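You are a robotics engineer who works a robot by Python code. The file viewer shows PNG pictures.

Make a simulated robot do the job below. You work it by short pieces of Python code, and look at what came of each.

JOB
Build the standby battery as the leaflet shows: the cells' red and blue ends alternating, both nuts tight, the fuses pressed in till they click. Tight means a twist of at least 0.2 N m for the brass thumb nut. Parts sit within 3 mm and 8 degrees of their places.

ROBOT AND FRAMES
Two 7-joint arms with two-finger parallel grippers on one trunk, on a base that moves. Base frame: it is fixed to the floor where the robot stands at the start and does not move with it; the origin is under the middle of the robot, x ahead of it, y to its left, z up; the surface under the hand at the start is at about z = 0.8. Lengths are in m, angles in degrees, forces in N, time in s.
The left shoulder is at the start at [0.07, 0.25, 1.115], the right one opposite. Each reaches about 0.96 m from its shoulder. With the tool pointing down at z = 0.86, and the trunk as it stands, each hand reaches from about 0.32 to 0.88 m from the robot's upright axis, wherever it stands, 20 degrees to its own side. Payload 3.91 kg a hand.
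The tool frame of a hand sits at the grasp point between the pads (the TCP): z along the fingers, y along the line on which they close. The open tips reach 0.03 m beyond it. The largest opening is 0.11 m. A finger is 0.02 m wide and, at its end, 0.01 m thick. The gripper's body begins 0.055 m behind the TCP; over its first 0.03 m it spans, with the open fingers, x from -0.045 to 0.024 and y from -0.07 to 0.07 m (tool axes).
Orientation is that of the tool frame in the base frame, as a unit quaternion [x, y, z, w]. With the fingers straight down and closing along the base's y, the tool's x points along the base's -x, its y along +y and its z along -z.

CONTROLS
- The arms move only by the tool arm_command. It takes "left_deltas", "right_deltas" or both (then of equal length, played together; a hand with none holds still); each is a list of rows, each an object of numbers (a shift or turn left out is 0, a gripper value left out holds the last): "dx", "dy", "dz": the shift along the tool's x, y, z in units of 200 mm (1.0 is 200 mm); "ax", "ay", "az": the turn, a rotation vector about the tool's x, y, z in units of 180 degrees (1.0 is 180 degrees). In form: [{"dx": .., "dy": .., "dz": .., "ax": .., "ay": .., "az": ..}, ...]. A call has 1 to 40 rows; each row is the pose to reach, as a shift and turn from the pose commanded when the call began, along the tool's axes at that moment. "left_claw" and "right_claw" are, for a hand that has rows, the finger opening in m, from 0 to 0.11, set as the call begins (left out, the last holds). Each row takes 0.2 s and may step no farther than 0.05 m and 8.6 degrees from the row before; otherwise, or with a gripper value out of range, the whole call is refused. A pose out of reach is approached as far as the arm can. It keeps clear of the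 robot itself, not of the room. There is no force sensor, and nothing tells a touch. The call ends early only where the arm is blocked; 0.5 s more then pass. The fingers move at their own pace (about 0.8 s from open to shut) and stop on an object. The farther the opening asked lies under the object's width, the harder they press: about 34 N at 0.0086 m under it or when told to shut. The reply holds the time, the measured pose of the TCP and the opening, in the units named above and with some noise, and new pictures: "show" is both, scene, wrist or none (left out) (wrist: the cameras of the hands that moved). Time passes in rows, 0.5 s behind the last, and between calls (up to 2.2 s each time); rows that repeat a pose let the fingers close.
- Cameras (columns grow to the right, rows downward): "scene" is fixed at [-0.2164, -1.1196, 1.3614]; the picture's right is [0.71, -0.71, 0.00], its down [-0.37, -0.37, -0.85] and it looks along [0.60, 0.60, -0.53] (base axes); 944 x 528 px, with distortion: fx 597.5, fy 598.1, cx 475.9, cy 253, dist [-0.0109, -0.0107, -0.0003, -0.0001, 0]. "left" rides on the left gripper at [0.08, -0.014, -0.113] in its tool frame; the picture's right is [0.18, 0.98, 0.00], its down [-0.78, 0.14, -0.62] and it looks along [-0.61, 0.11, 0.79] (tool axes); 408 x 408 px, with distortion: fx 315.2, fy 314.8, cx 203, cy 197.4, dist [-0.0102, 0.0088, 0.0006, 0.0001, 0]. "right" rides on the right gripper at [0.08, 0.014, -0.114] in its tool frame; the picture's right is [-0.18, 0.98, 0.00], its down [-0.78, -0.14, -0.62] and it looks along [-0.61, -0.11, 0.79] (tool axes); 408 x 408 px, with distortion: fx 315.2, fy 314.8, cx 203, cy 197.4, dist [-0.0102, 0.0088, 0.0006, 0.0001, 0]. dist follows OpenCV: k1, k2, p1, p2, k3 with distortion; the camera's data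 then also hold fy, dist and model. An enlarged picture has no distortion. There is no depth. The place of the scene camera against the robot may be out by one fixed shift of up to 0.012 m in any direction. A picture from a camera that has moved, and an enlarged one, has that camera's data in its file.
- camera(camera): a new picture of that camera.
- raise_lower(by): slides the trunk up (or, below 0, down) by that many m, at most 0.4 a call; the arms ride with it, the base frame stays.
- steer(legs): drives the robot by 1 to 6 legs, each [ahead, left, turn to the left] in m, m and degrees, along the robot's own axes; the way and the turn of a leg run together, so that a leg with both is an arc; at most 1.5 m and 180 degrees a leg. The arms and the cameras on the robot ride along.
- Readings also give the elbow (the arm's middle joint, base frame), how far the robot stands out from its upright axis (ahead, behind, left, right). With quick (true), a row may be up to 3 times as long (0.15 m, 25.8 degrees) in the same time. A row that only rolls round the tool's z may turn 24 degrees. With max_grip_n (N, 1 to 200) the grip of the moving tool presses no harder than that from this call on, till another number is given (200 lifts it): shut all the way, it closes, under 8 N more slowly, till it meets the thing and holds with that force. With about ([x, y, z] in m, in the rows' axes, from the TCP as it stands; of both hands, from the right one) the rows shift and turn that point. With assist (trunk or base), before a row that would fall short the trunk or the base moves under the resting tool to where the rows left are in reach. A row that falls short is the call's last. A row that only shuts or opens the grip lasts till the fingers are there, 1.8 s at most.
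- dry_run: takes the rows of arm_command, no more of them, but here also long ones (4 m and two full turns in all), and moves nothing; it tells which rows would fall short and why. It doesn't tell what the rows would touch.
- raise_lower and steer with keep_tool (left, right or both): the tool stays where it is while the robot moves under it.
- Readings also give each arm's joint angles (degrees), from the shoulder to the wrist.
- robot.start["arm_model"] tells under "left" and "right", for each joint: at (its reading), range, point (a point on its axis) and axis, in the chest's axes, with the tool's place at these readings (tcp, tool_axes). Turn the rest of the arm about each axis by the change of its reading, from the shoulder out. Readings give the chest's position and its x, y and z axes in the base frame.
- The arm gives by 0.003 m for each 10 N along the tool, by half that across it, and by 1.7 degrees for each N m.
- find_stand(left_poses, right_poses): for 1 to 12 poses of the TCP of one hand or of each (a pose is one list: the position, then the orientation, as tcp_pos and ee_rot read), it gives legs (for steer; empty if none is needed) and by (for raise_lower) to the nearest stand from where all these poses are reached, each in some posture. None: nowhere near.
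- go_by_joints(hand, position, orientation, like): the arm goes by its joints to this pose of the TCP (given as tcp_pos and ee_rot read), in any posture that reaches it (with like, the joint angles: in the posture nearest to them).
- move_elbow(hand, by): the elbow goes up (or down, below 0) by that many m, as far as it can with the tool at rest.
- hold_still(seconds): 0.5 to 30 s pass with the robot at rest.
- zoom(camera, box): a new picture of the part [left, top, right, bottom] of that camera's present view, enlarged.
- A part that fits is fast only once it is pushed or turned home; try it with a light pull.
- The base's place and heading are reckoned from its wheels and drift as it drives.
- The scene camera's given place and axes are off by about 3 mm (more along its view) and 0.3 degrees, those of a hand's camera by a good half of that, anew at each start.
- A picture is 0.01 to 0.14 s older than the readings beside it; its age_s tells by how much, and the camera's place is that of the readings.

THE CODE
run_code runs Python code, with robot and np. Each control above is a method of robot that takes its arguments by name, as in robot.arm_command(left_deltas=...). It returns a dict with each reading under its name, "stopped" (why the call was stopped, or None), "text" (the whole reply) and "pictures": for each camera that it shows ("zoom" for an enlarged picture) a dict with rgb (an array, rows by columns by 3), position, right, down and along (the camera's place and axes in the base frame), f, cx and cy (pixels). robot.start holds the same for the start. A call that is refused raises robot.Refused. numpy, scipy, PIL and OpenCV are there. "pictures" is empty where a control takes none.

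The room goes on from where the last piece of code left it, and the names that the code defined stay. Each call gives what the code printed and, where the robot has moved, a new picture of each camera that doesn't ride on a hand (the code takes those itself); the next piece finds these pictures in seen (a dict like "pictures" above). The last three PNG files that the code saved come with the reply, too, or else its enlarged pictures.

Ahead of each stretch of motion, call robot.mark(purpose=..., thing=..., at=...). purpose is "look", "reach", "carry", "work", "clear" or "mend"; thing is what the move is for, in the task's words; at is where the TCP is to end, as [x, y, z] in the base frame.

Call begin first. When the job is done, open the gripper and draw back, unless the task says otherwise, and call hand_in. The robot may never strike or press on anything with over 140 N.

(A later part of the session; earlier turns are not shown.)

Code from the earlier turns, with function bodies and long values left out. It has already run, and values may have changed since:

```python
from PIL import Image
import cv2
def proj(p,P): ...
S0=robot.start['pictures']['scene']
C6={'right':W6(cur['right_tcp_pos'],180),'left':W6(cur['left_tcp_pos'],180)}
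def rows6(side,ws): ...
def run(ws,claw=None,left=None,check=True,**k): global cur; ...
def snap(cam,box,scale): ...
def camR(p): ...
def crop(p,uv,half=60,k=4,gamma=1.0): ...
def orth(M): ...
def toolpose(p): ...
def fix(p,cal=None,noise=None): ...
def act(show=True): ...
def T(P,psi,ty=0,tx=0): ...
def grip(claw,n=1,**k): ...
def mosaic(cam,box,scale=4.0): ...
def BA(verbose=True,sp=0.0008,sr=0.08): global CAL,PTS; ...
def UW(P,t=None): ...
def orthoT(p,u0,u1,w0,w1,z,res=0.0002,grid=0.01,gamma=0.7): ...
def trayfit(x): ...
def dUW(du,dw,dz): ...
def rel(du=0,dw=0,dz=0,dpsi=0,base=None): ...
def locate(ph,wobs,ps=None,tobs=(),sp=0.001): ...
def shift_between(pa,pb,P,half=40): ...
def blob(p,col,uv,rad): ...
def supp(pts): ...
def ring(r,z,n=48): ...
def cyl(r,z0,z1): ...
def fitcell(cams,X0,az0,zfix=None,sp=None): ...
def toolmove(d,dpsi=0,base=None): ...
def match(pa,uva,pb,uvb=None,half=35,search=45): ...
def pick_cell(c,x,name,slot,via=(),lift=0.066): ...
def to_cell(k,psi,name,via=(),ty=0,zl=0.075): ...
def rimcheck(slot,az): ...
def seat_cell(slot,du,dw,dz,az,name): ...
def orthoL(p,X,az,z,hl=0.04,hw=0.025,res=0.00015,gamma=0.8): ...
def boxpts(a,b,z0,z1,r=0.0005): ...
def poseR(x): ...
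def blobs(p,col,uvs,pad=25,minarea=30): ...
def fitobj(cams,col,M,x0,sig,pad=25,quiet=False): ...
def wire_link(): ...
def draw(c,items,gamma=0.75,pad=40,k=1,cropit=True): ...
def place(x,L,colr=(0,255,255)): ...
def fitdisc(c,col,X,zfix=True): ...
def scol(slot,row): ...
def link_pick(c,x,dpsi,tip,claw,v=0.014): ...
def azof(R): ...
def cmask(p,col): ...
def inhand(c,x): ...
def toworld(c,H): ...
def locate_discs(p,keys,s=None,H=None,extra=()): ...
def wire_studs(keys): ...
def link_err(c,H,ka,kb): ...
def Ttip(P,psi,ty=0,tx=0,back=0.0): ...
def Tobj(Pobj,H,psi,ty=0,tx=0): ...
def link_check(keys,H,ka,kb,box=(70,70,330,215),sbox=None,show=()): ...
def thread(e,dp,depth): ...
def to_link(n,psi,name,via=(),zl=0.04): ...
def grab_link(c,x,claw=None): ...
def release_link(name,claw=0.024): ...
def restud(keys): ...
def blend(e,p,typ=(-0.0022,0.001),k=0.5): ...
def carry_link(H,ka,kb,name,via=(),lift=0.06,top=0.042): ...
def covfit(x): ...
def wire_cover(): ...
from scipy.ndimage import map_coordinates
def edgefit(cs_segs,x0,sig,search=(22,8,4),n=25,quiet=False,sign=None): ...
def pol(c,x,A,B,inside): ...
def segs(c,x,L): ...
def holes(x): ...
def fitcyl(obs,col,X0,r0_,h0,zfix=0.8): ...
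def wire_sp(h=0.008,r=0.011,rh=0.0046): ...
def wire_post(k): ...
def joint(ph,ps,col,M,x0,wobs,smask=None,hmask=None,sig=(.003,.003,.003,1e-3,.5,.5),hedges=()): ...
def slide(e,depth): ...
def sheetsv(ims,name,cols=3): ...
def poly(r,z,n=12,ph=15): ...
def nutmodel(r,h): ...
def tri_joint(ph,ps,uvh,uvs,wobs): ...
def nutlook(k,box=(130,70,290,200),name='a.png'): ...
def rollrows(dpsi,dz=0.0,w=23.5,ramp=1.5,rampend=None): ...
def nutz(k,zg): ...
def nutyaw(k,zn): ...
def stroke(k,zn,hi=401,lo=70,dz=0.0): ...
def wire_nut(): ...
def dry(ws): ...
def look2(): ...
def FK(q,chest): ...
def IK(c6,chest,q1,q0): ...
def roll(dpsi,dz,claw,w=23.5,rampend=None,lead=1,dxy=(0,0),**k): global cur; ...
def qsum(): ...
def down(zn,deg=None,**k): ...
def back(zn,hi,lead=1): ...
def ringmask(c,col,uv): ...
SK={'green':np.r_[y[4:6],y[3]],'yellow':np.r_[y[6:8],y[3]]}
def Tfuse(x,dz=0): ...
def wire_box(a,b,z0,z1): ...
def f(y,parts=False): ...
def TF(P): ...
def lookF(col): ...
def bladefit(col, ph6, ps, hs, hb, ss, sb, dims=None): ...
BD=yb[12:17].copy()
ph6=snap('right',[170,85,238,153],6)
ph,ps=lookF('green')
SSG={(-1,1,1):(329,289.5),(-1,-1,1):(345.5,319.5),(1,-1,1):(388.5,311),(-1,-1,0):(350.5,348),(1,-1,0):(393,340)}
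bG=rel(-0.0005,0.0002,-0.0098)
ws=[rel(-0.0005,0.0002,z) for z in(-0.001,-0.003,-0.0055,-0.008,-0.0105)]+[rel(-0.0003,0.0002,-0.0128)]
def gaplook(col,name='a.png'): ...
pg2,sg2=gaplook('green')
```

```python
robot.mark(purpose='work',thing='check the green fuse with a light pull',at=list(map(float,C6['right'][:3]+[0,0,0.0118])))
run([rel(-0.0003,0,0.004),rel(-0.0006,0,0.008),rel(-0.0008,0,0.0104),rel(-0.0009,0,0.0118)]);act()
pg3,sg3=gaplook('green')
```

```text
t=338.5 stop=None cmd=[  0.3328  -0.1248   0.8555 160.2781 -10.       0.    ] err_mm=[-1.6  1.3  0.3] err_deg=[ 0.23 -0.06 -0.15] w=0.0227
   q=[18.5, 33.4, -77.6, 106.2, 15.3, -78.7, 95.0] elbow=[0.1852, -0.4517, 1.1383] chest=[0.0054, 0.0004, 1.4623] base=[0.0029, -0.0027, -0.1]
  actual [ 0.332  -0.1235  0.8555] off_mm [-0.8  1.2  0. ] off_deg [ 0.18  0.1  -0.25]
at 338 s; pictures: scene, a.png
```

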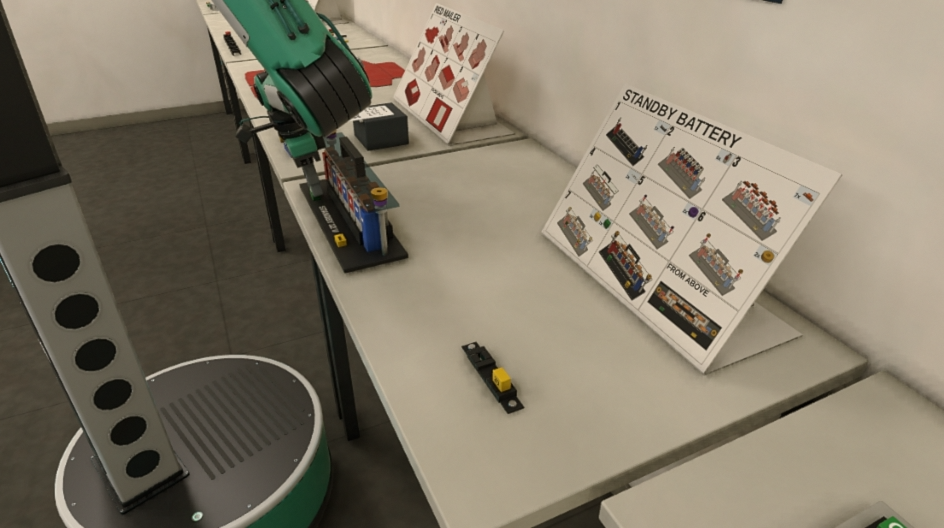

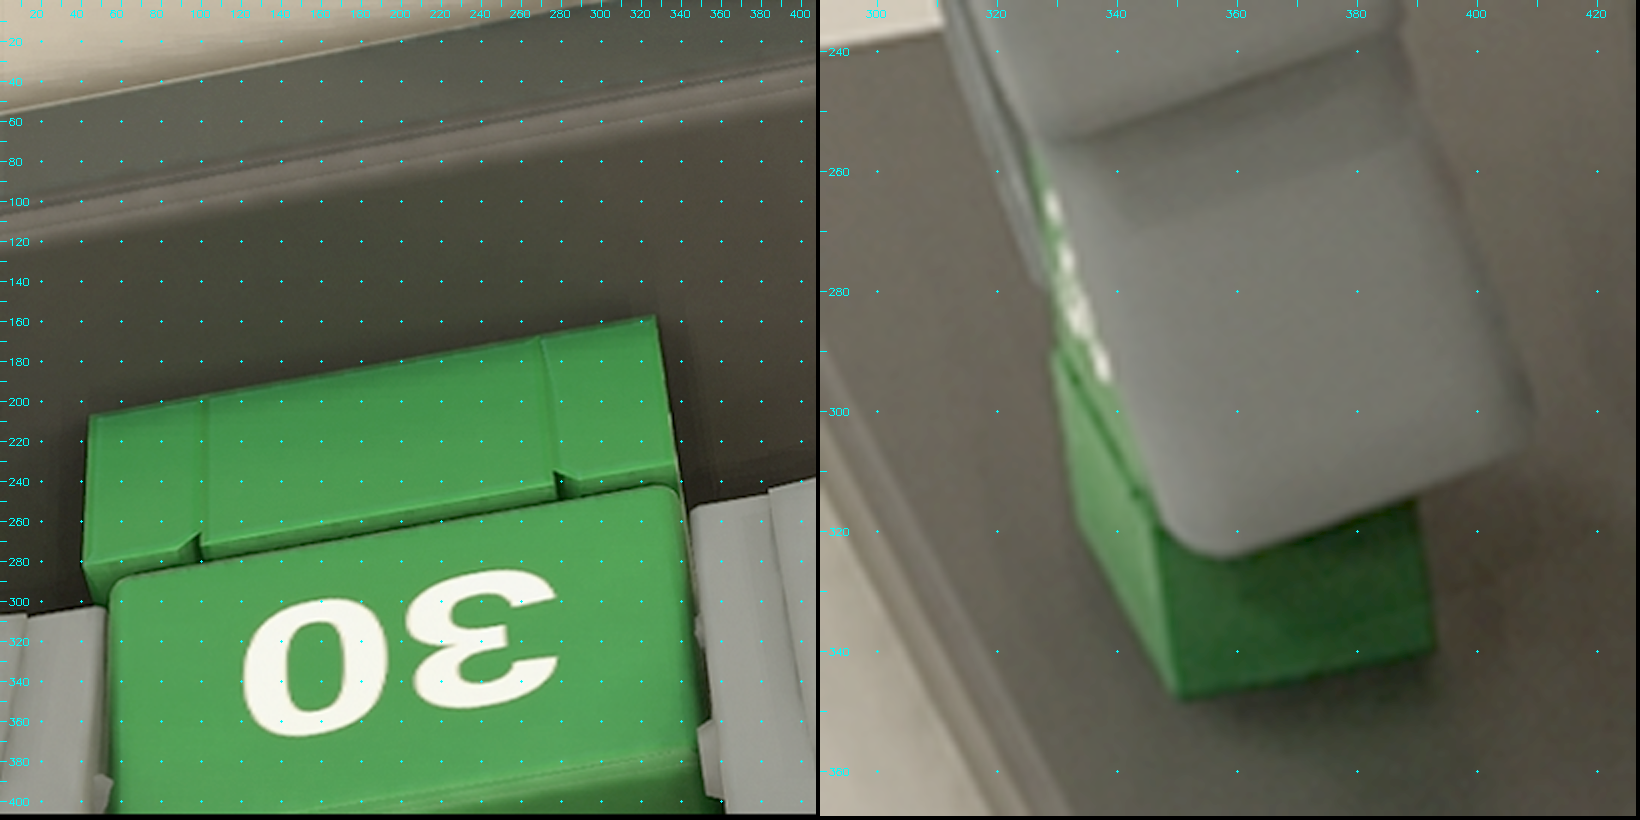

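```python
run([rel(0,0,0.0009),rel(0,0,0.0017)]);act()
pg4,sg4=gaplook('green')
```

```text
t=339.0 stop=None cmd=[  0.3328  -0.1248   0.8572 160.2781 -10.       0.    ] err_mm=[-0.9  0.5 -2.2] err_deg=[ 0.23 -0.06 -0.15] w=0.0227
   q=[18.5, 33.4, -77.6, 106.3, 15.3, -78.8, 95.0] elbow=[0.1852, -0.4517, 1.1383] chest=[0.0054, 0.0004, 1.4626] base=[0.0029, -0.0028, -0.1]
  actual [ 0.332  -0.1239  0.8569] off_mm [-0.7  0.8 -0.3] off_deg [ 0.34 -0.01 -0.19]
at 339 s; pictures: scene, a.png
```

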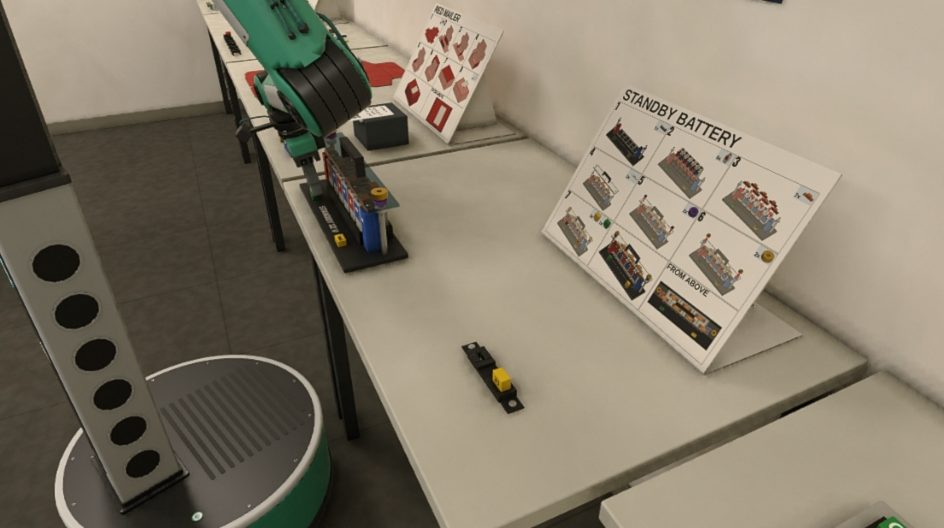

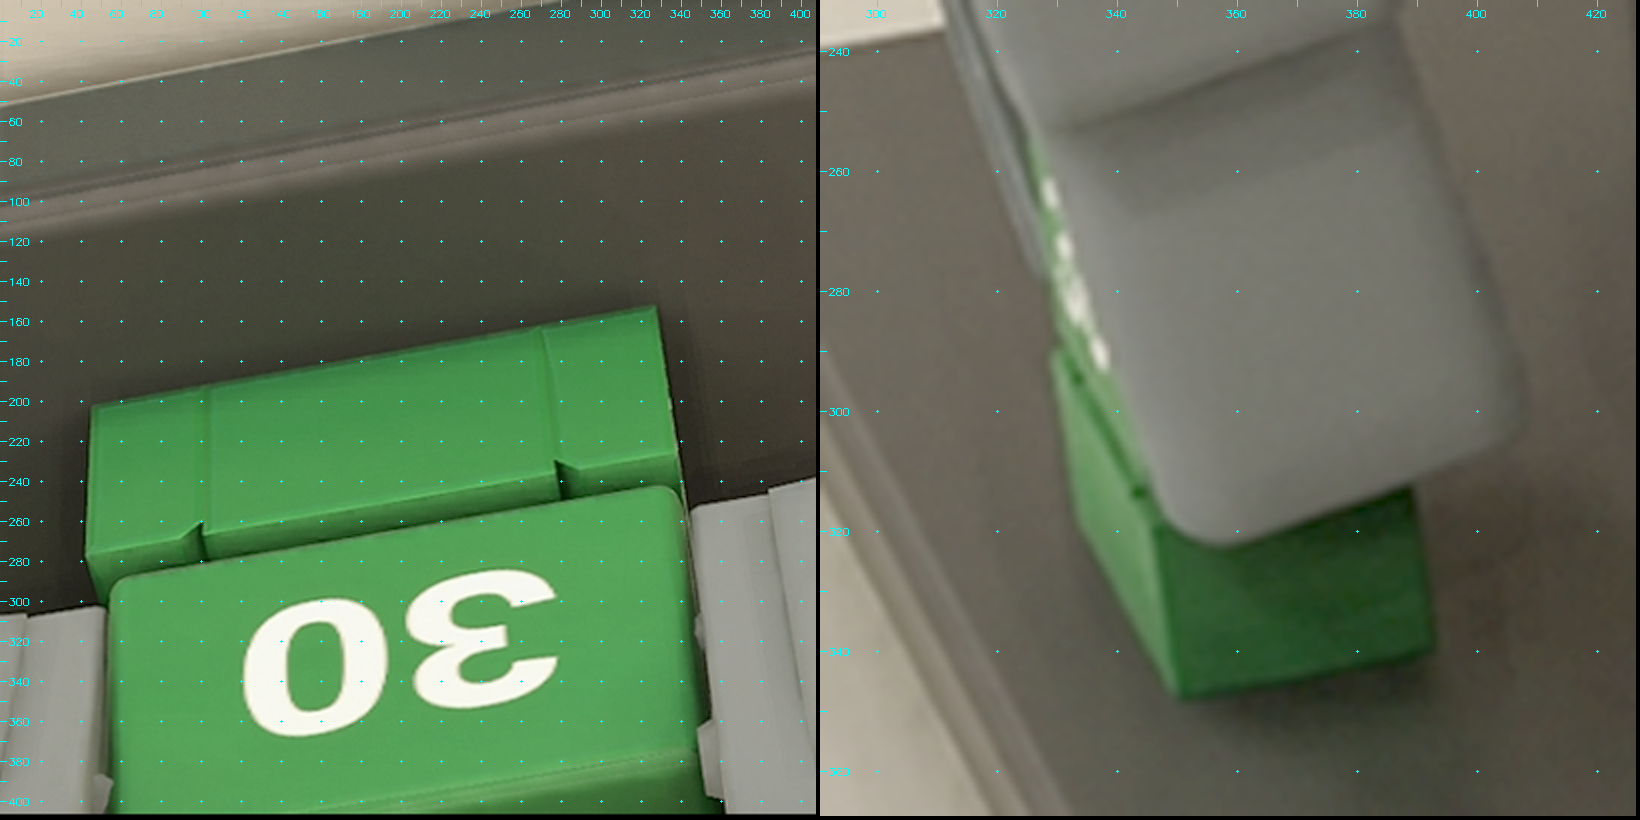

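```python
g=rel(-0.002,0.0003,0.0032)
robot.mark(purpose='mend',thing='green fuse: grip higher so that the tips clear the socket',at=list(map(float,g[:3])))
run([C6['right'],rel(-0.001,0.0002,0.0016),g],claw=0.031)
pg5,sg5=gaplook('green','a.png')
act()
```

```text
t=340.2 stop=None cmd=[  0.331   -0.1238   0.8604 160.2781 -10.       0.    ] err_mm=[-2.1  0.5  2.3] err_deg=[ 0.23 -0.06 -0.15] w=0.0309
   q=[18.5, 33.7, -77.4, 107.4, 15.5, -79.7, 95.1] elbow=[0.1809, -0.4572, 1.1384] chest=[0.005, 0.0001, 1.4623] base=[0.0029, -0.0028, -0.1]
  actual [ 0.3289 -0.1238  0.861 ] off_mm [-2.1  0.   0.6] off_deg [ 0.19  0.11 -0.37]
at 340 s; pictures: scene, a.png
```

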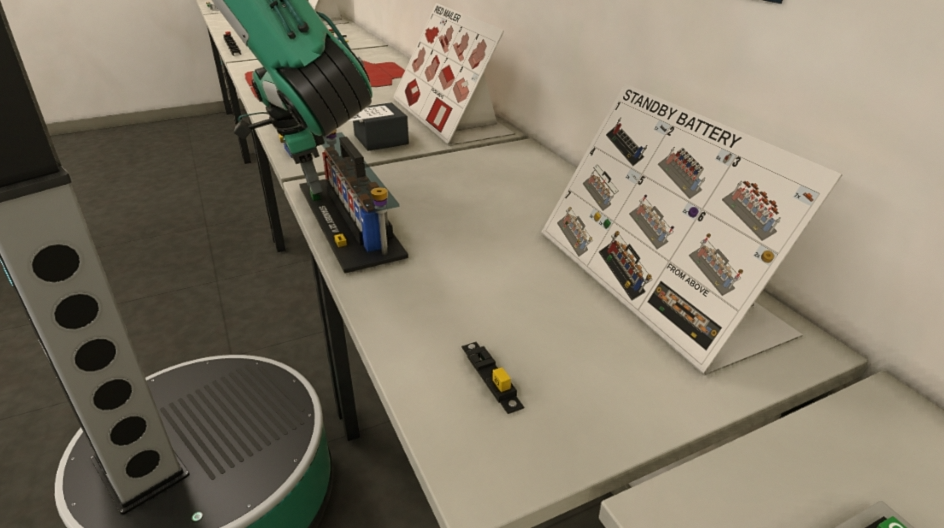

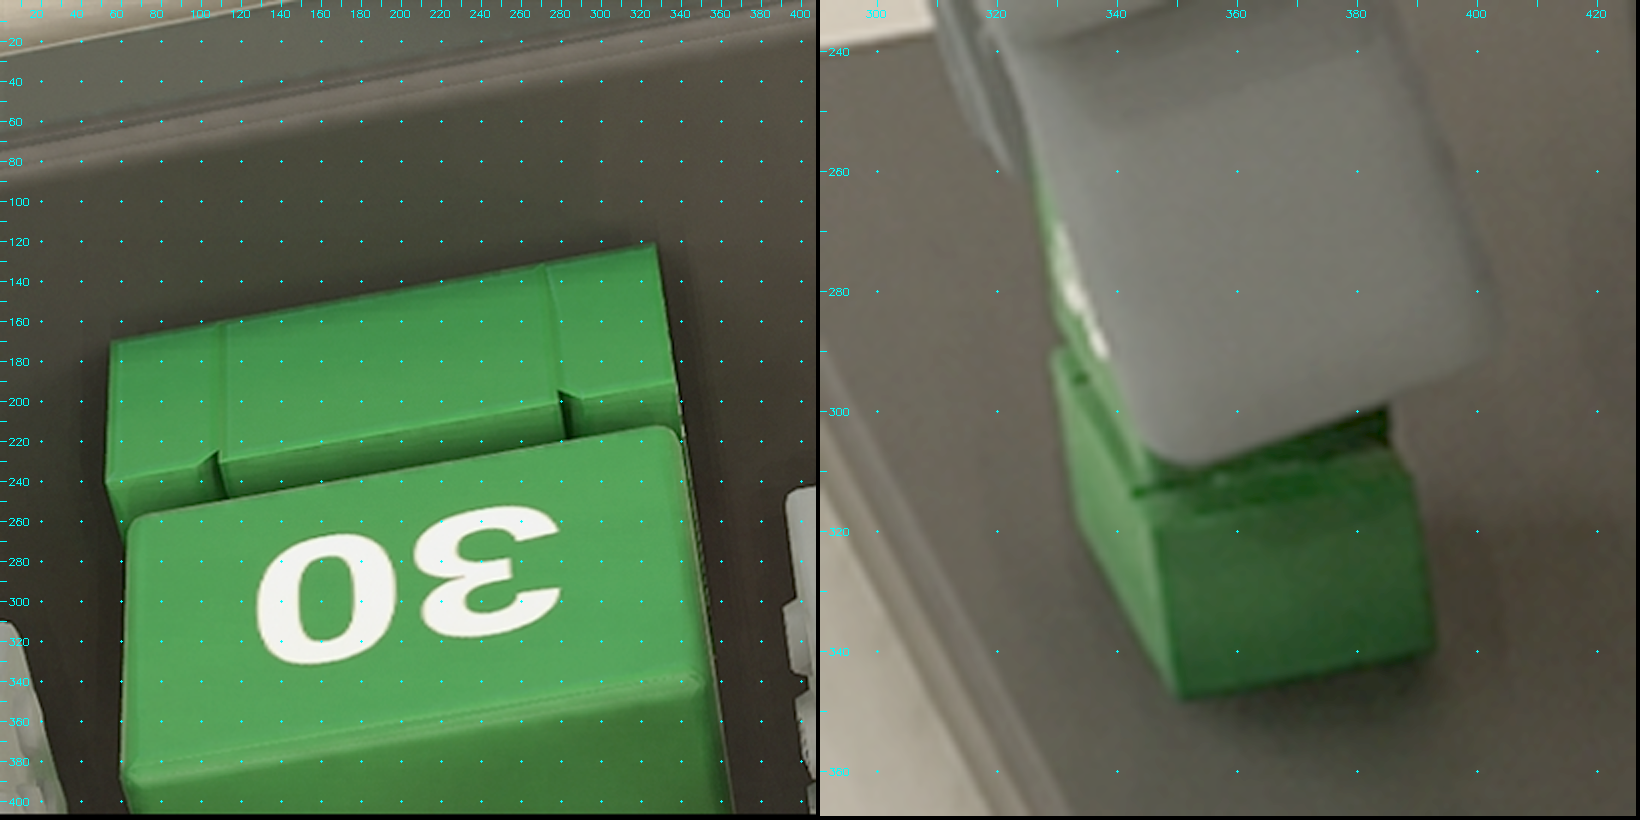

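```python
robot.mark(purpose='work',thing='press the green fuse in till it clicks',at=list(map(float,C6['right'][:3]+[0,0,-0.002])))
grip(0.0)
pg6,sg6=gaplook('green','b.png')
bG=C6['right'].copy()
run([rel(0.0009*t,0,-0.014*t) for t in(0.15,0.35,0.55,0.72,0.87,1.0)]);act()
pg7,sg7=gaplook('green')
```

```text
t=340.8 stop=None cmd=[  0.331   -0.1238   0.8604 160.2781 -10.       0.    ] err_mm=[-2.   0.9  2.4] err_deg=[ 0.13  0.07 -0.16] w=0.0228
   q=[18.6, 33.6, -77.4, 107.4, 15.5, -79.8, 95.1] elbow=[0.1834, -0.4531, 1.1379] chest=[0.005, -0.0001, 1.4623] base=[0.0029, -0.0028, -0.1]
t=342.1 stop=None cmd=[  0.3318  -0.1241   0.8464 160.2781 -10.       0.    ] err_mm=[-1.2  1.9 13.9] err_deg=[-0.13 -0.11 -0.17] w=0.0228
   q=[18.5, 33.2, -77.3, 106.7, 15.2, -79.9, 94.8] elbow=[0.1814, -0.4519, 1.1378] chest=[0.0012, 0.0008, 1.462] base=[0.0029, -0.0028, -0.1]
  actual [ 0.3299 -0.1224  0.8609] off_mm [-2.   1.7 14.5] off_deg [-0.29 -0.18 -0.37]
at 342 s; pictures: scene, b.png, a.png
```

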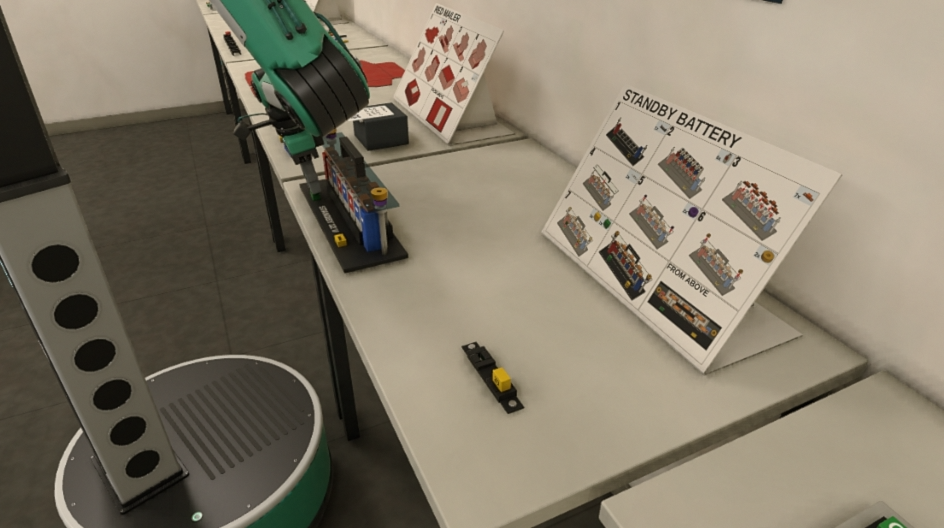

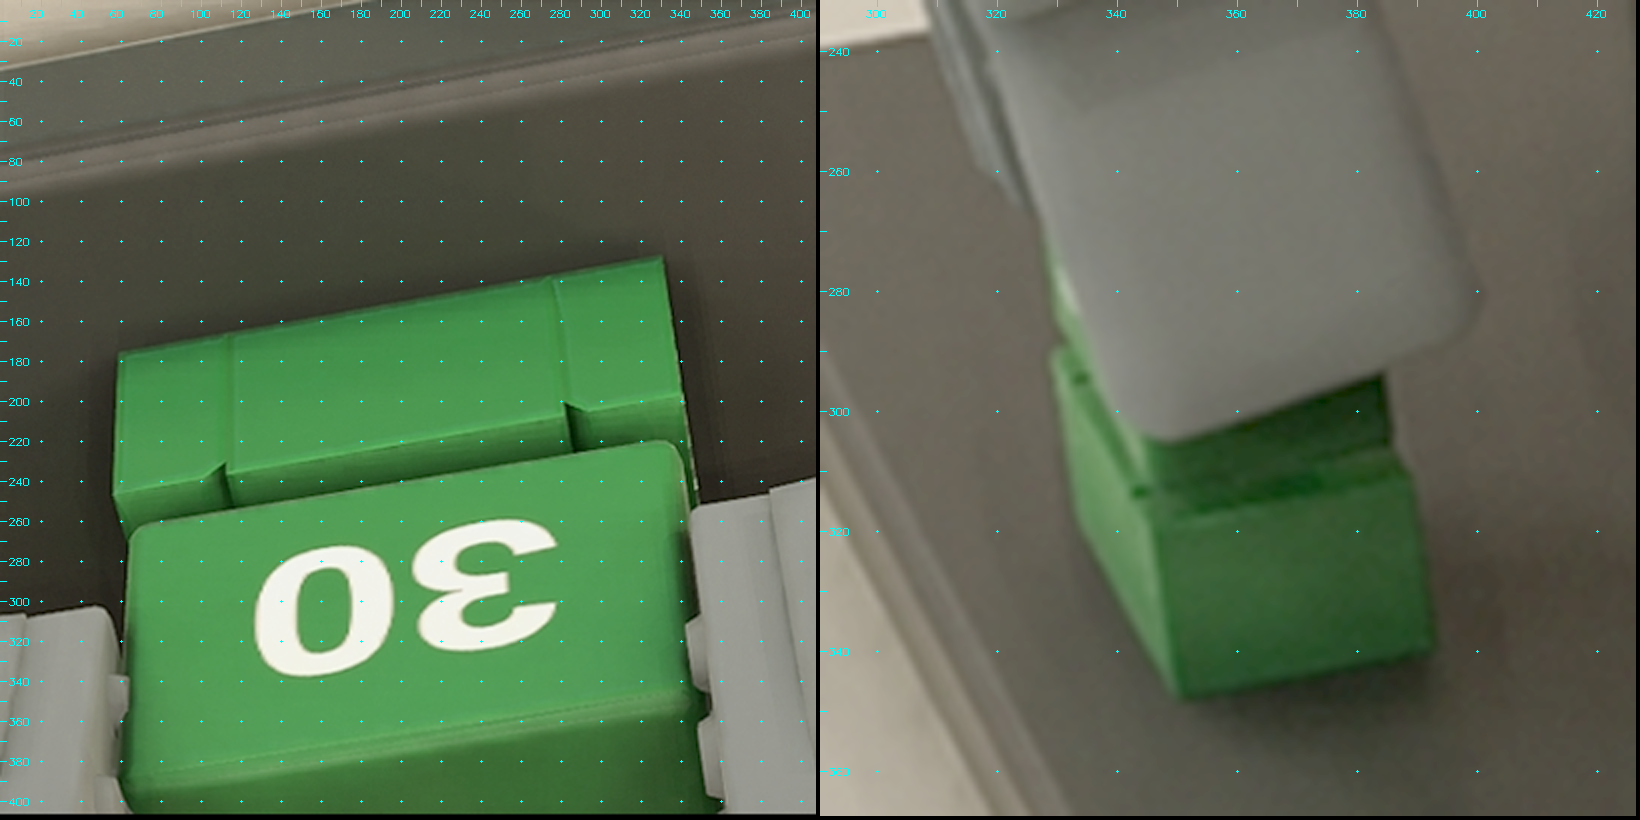

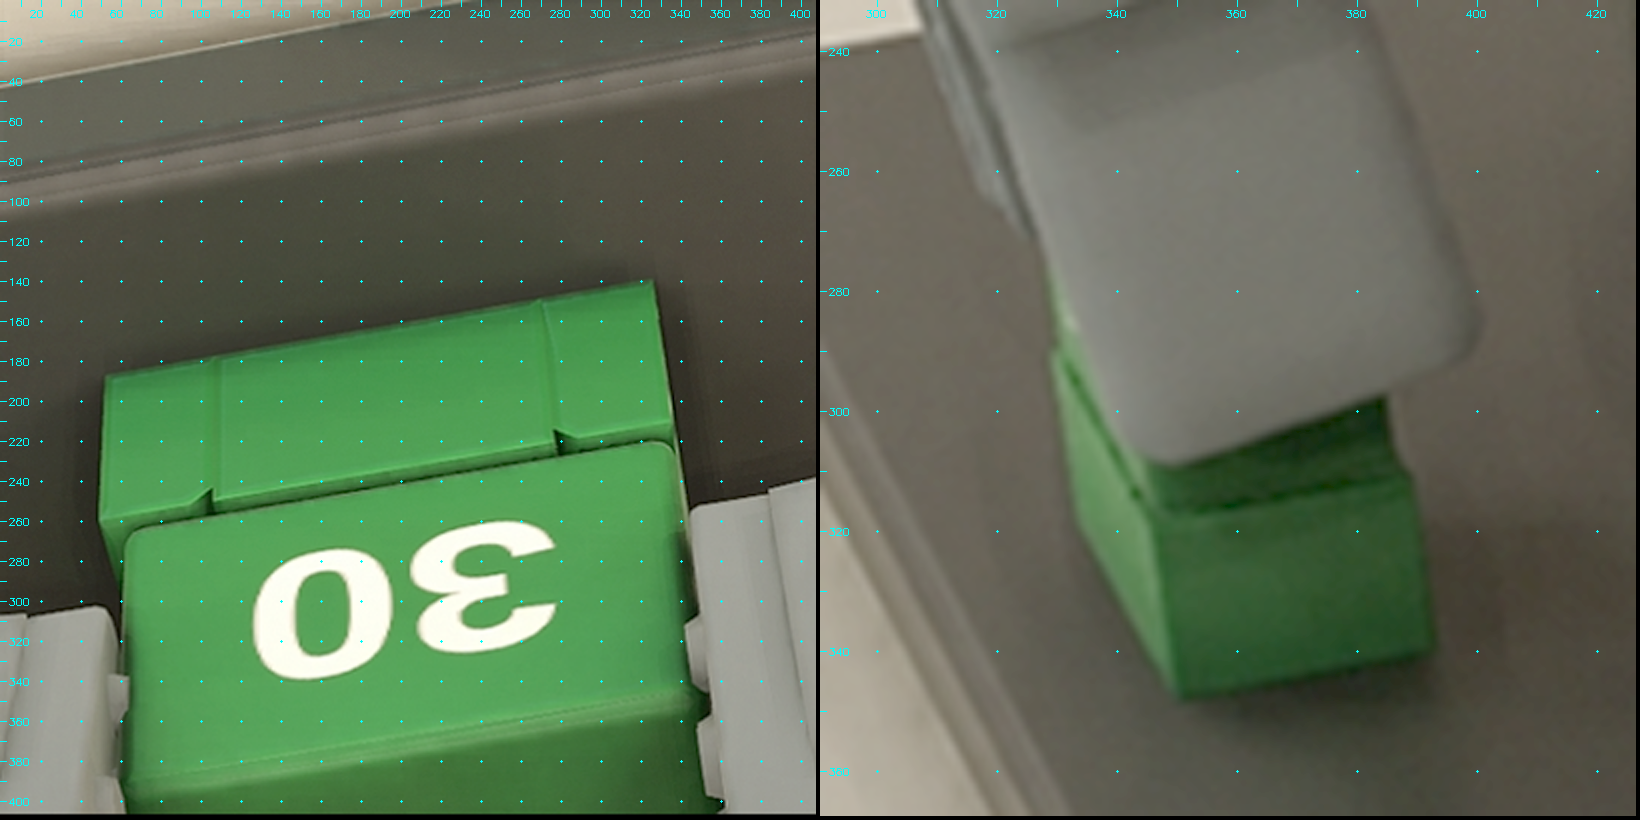

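```python
robot.mark(purpose='work',thing='check the green fuse with a light pull',at=list(map(float,bG[:3]+[0,0,0.0018])))
run([rel(-0.0009*min(t,1),0,0.014*t) for t in(0.3,0.6,0.85,1.0,1.07,1.13)]);act()
pg8,sg8=gaplook('green')
```

```text
t=343.4 stop=None cmd=[  0.331   -0.1238   0.8622 160.2781 -10.       0.    ] err_mm=[-0.2  1.4 -1.6] err_deg=[-0.07  0.22 -0.18] w=0.0228
   q=[18.2, 33.4, -77.1, 107.2, 15.2, -80.1, 94.8] elbow=[0.1808, -0.4549, 1.1332] chest=[0.0059, 0.0003, 1.4613] base=[0.003, -0.0027, -0.1]
  actual [ 0.3294 -0.1221  0.8609] off_mm [-1.6  1.7 -1.4] off_deg [-0.03  0.25 -0.28]
at 343 s; pictures: scene, a.png
```

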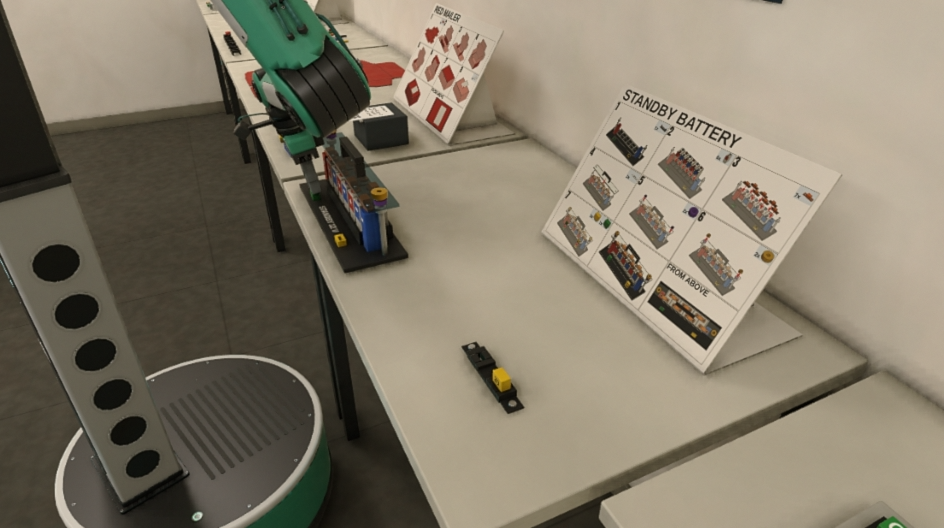

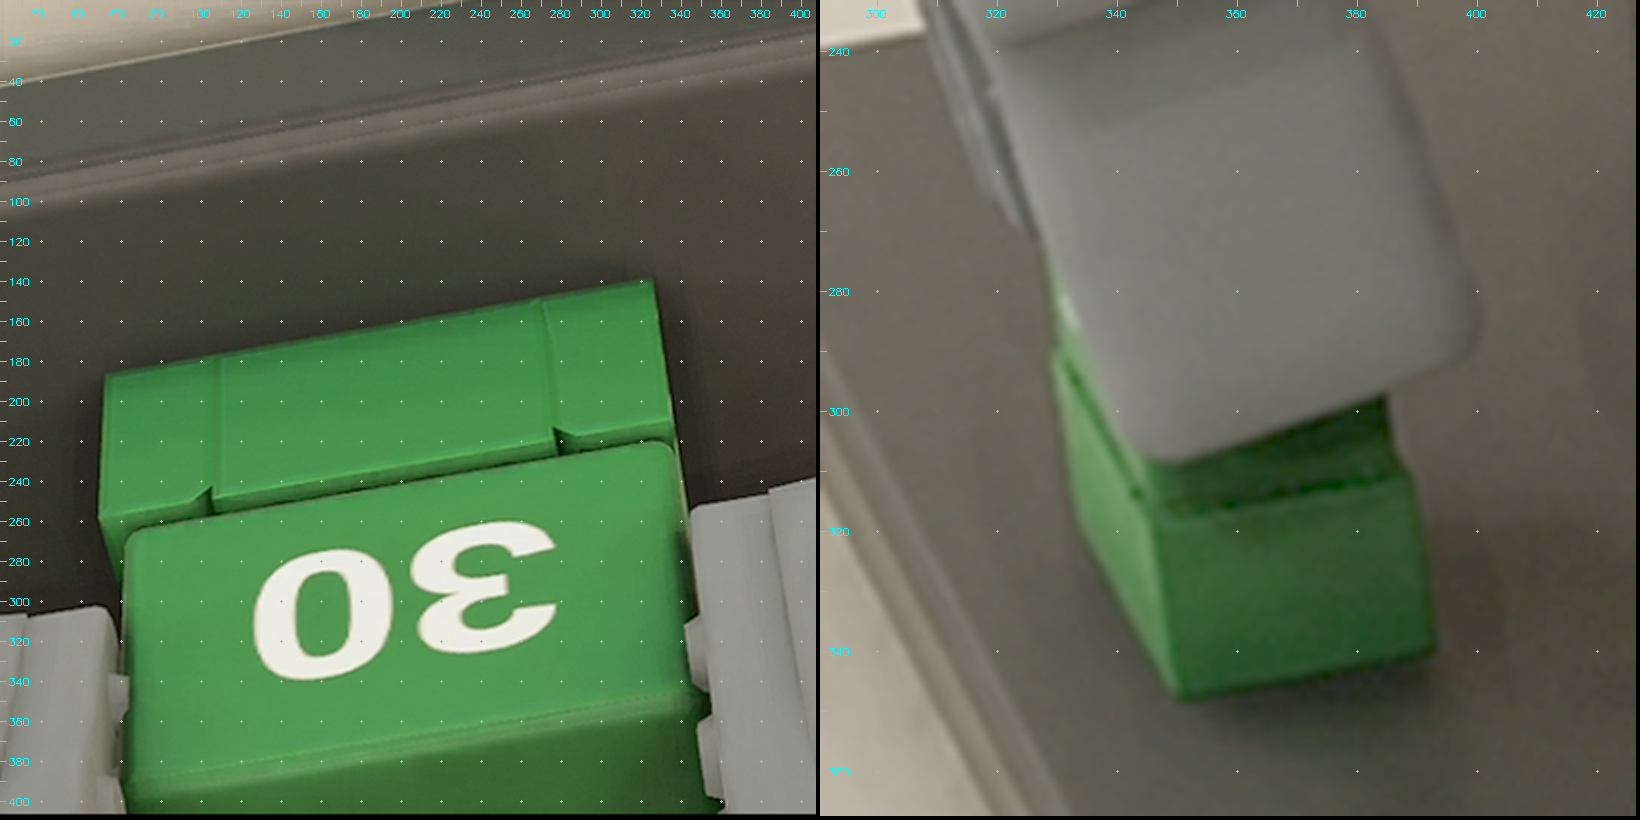

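```python
robot.mark(purpose='clear',thing='green fuse',at=list(map(float,C6['right'][:3]+[0,0,0.03])))
run([rel(0,0,-0.0018),rel(0,0,-0.0034)])
grip(0.04)
pg9,sg9=gaplook('green')
def gappx(p):
    # gap between the socket's front top edge and the fuse's bottom edge, across the picture's middle
    g=cv2.GaussianBlur(p['rgb'][...,1].astype(np.float32),(0,0),0.7);xs=np.arange(140,250,5.);s=np.arange(-90,70,0.25)
    pr=np.mean([map_coordinates(g,[250-(x-200)*0.175+s,np.full_like(s,x)],order=1) for x in xs],0);return s,pr
im=np.full((420,1300,3),255,np.uint8)
for i,p in enumerate((pg2,pg4,pg5,pg7,pg8,pg9)):
    s,pr=gappx(p);j=np.argmax(np.gradient(pr)*((s>-35)&(s<25)));k=np.argmin(np.gradient(pr)*((s>s[j]-25)&(s<s[j]-3.5)))
    pts=np.stack([(s-s[j]+40)*20,420-pr*2.2],1).astype(np.int32);cv2.polylines(im,[pts],False,[(255,0,0),(0,150,0),(0,0,255),(0,0,0),(200,0,200),(0,180,180)][i],1)
    print(i,s[j],s[j]-s[k])
Image.fromarray(im).save('b.png')
```

```text
t=344.0 stop=None cmd=[  0.331   -0.1238   0.8588 160.2781 -10.       0.    ] err_mm=[-1.7  1.   2.6] err_deg=[-0.13 -0.11 -0.17] w=0.0228
   q=[18.2, 33.3, -77.0, 107.1, 15.1, -80.0, 94.8] elbow=[0.1827, -0.4534, 1.1366] chest=[0.006, 0.0002, 1.4626] base=[0.0029, -0.0028, -0.1]
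t=344.6 stop=None cmd=[  0.331   -0.1238   0.8588 160.2781 -10.       0.    ] err_mm=[-1.7  2.2  2. ] err_deg=[-0.13 -0.11 -0.17] w=0.0398
   q=[18.2, 33.3, -77.1, 107.1, 15.1, -80.0, 94.8] elbow=[0.1827, -0.4534, 1.1366] chest=[0.0059, 0.0005, 1.4624] base=[0.0029, -0.0028, -0.1]
0 14.25 8.5
1 14.25 14.25
2 -15.5 19.5
3 -8.25 7.75
4 -8.25 8.75
5 0.25 12.0
at 345 s; pictures: scene, a.png, b.png
```

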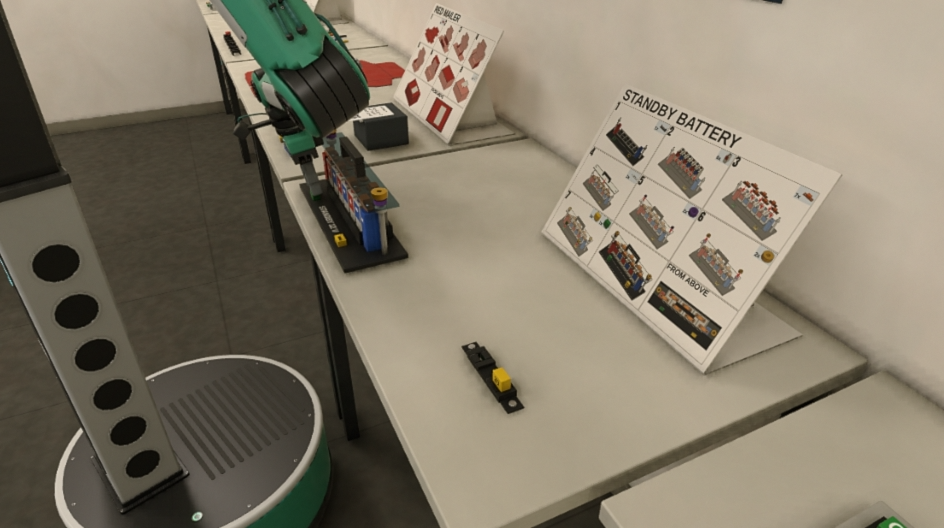

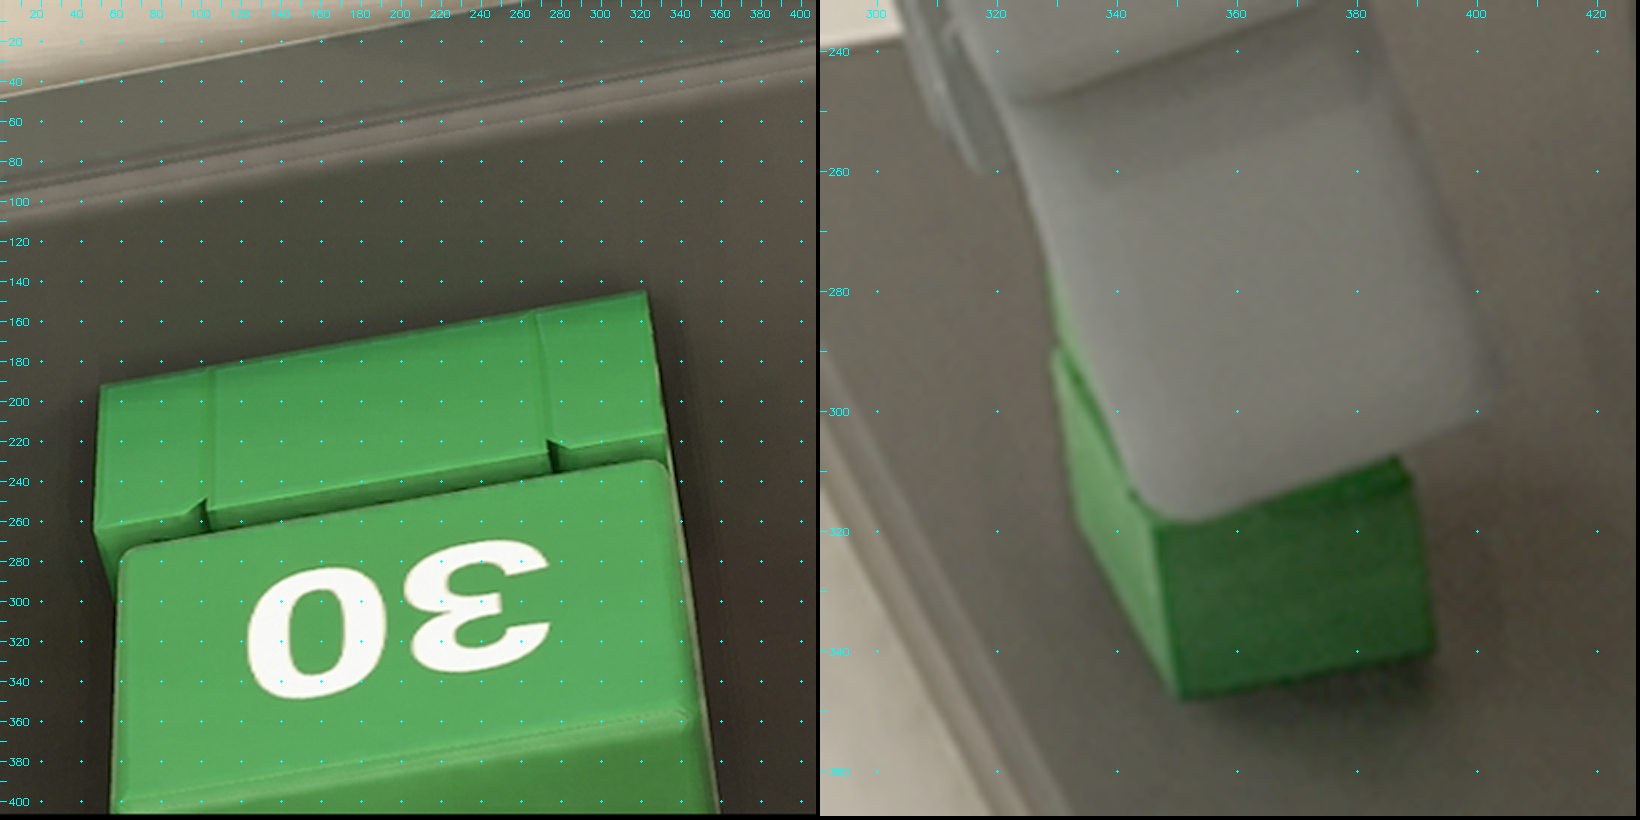

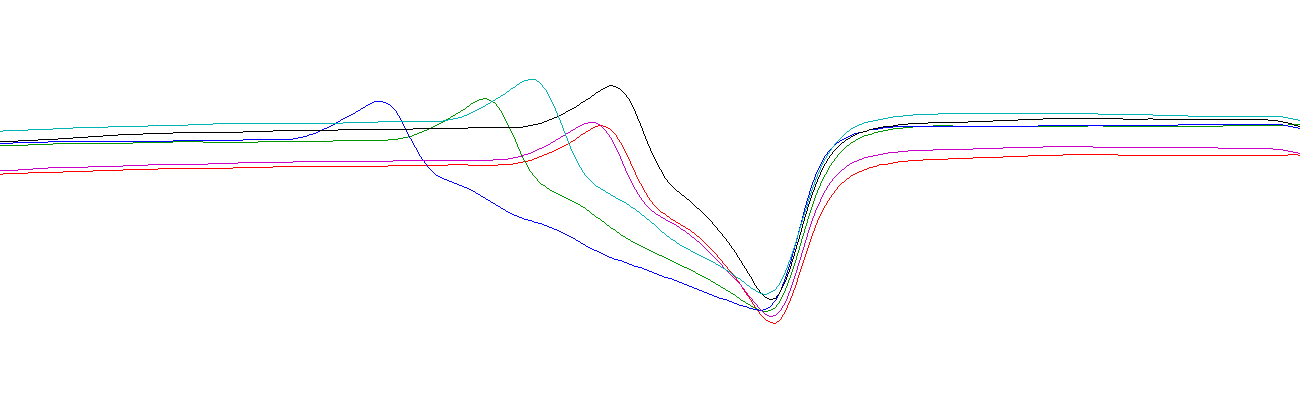

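```python
cur=robot.hold_still(seconds=1.5)
pg10,sg10=gaplook('green')
def gapv(p):
    s,pr=gappx(p);j=np.argmax(np.gradient(pr)*((s>-35)&(s<25)));k=np.argmin(np.gradient(pr)*((s>s[j]-25)&(s<s[j]-3.5)));return s[j],s[j]-s[k]
print(gapv(pg9),gapv(pg10))
sheetsv([crop(s,(345,295),30,10,0.55) for s in(sg2,sg5,sg7,sg8,sg9,sg10)],'b.png',3)
```

```text
(np.float64(0.25), np.float64(12.0)) (np.float64(1.75), np.float64(12.0))
at 346 s; pictures: scene, a.png, b.png
```

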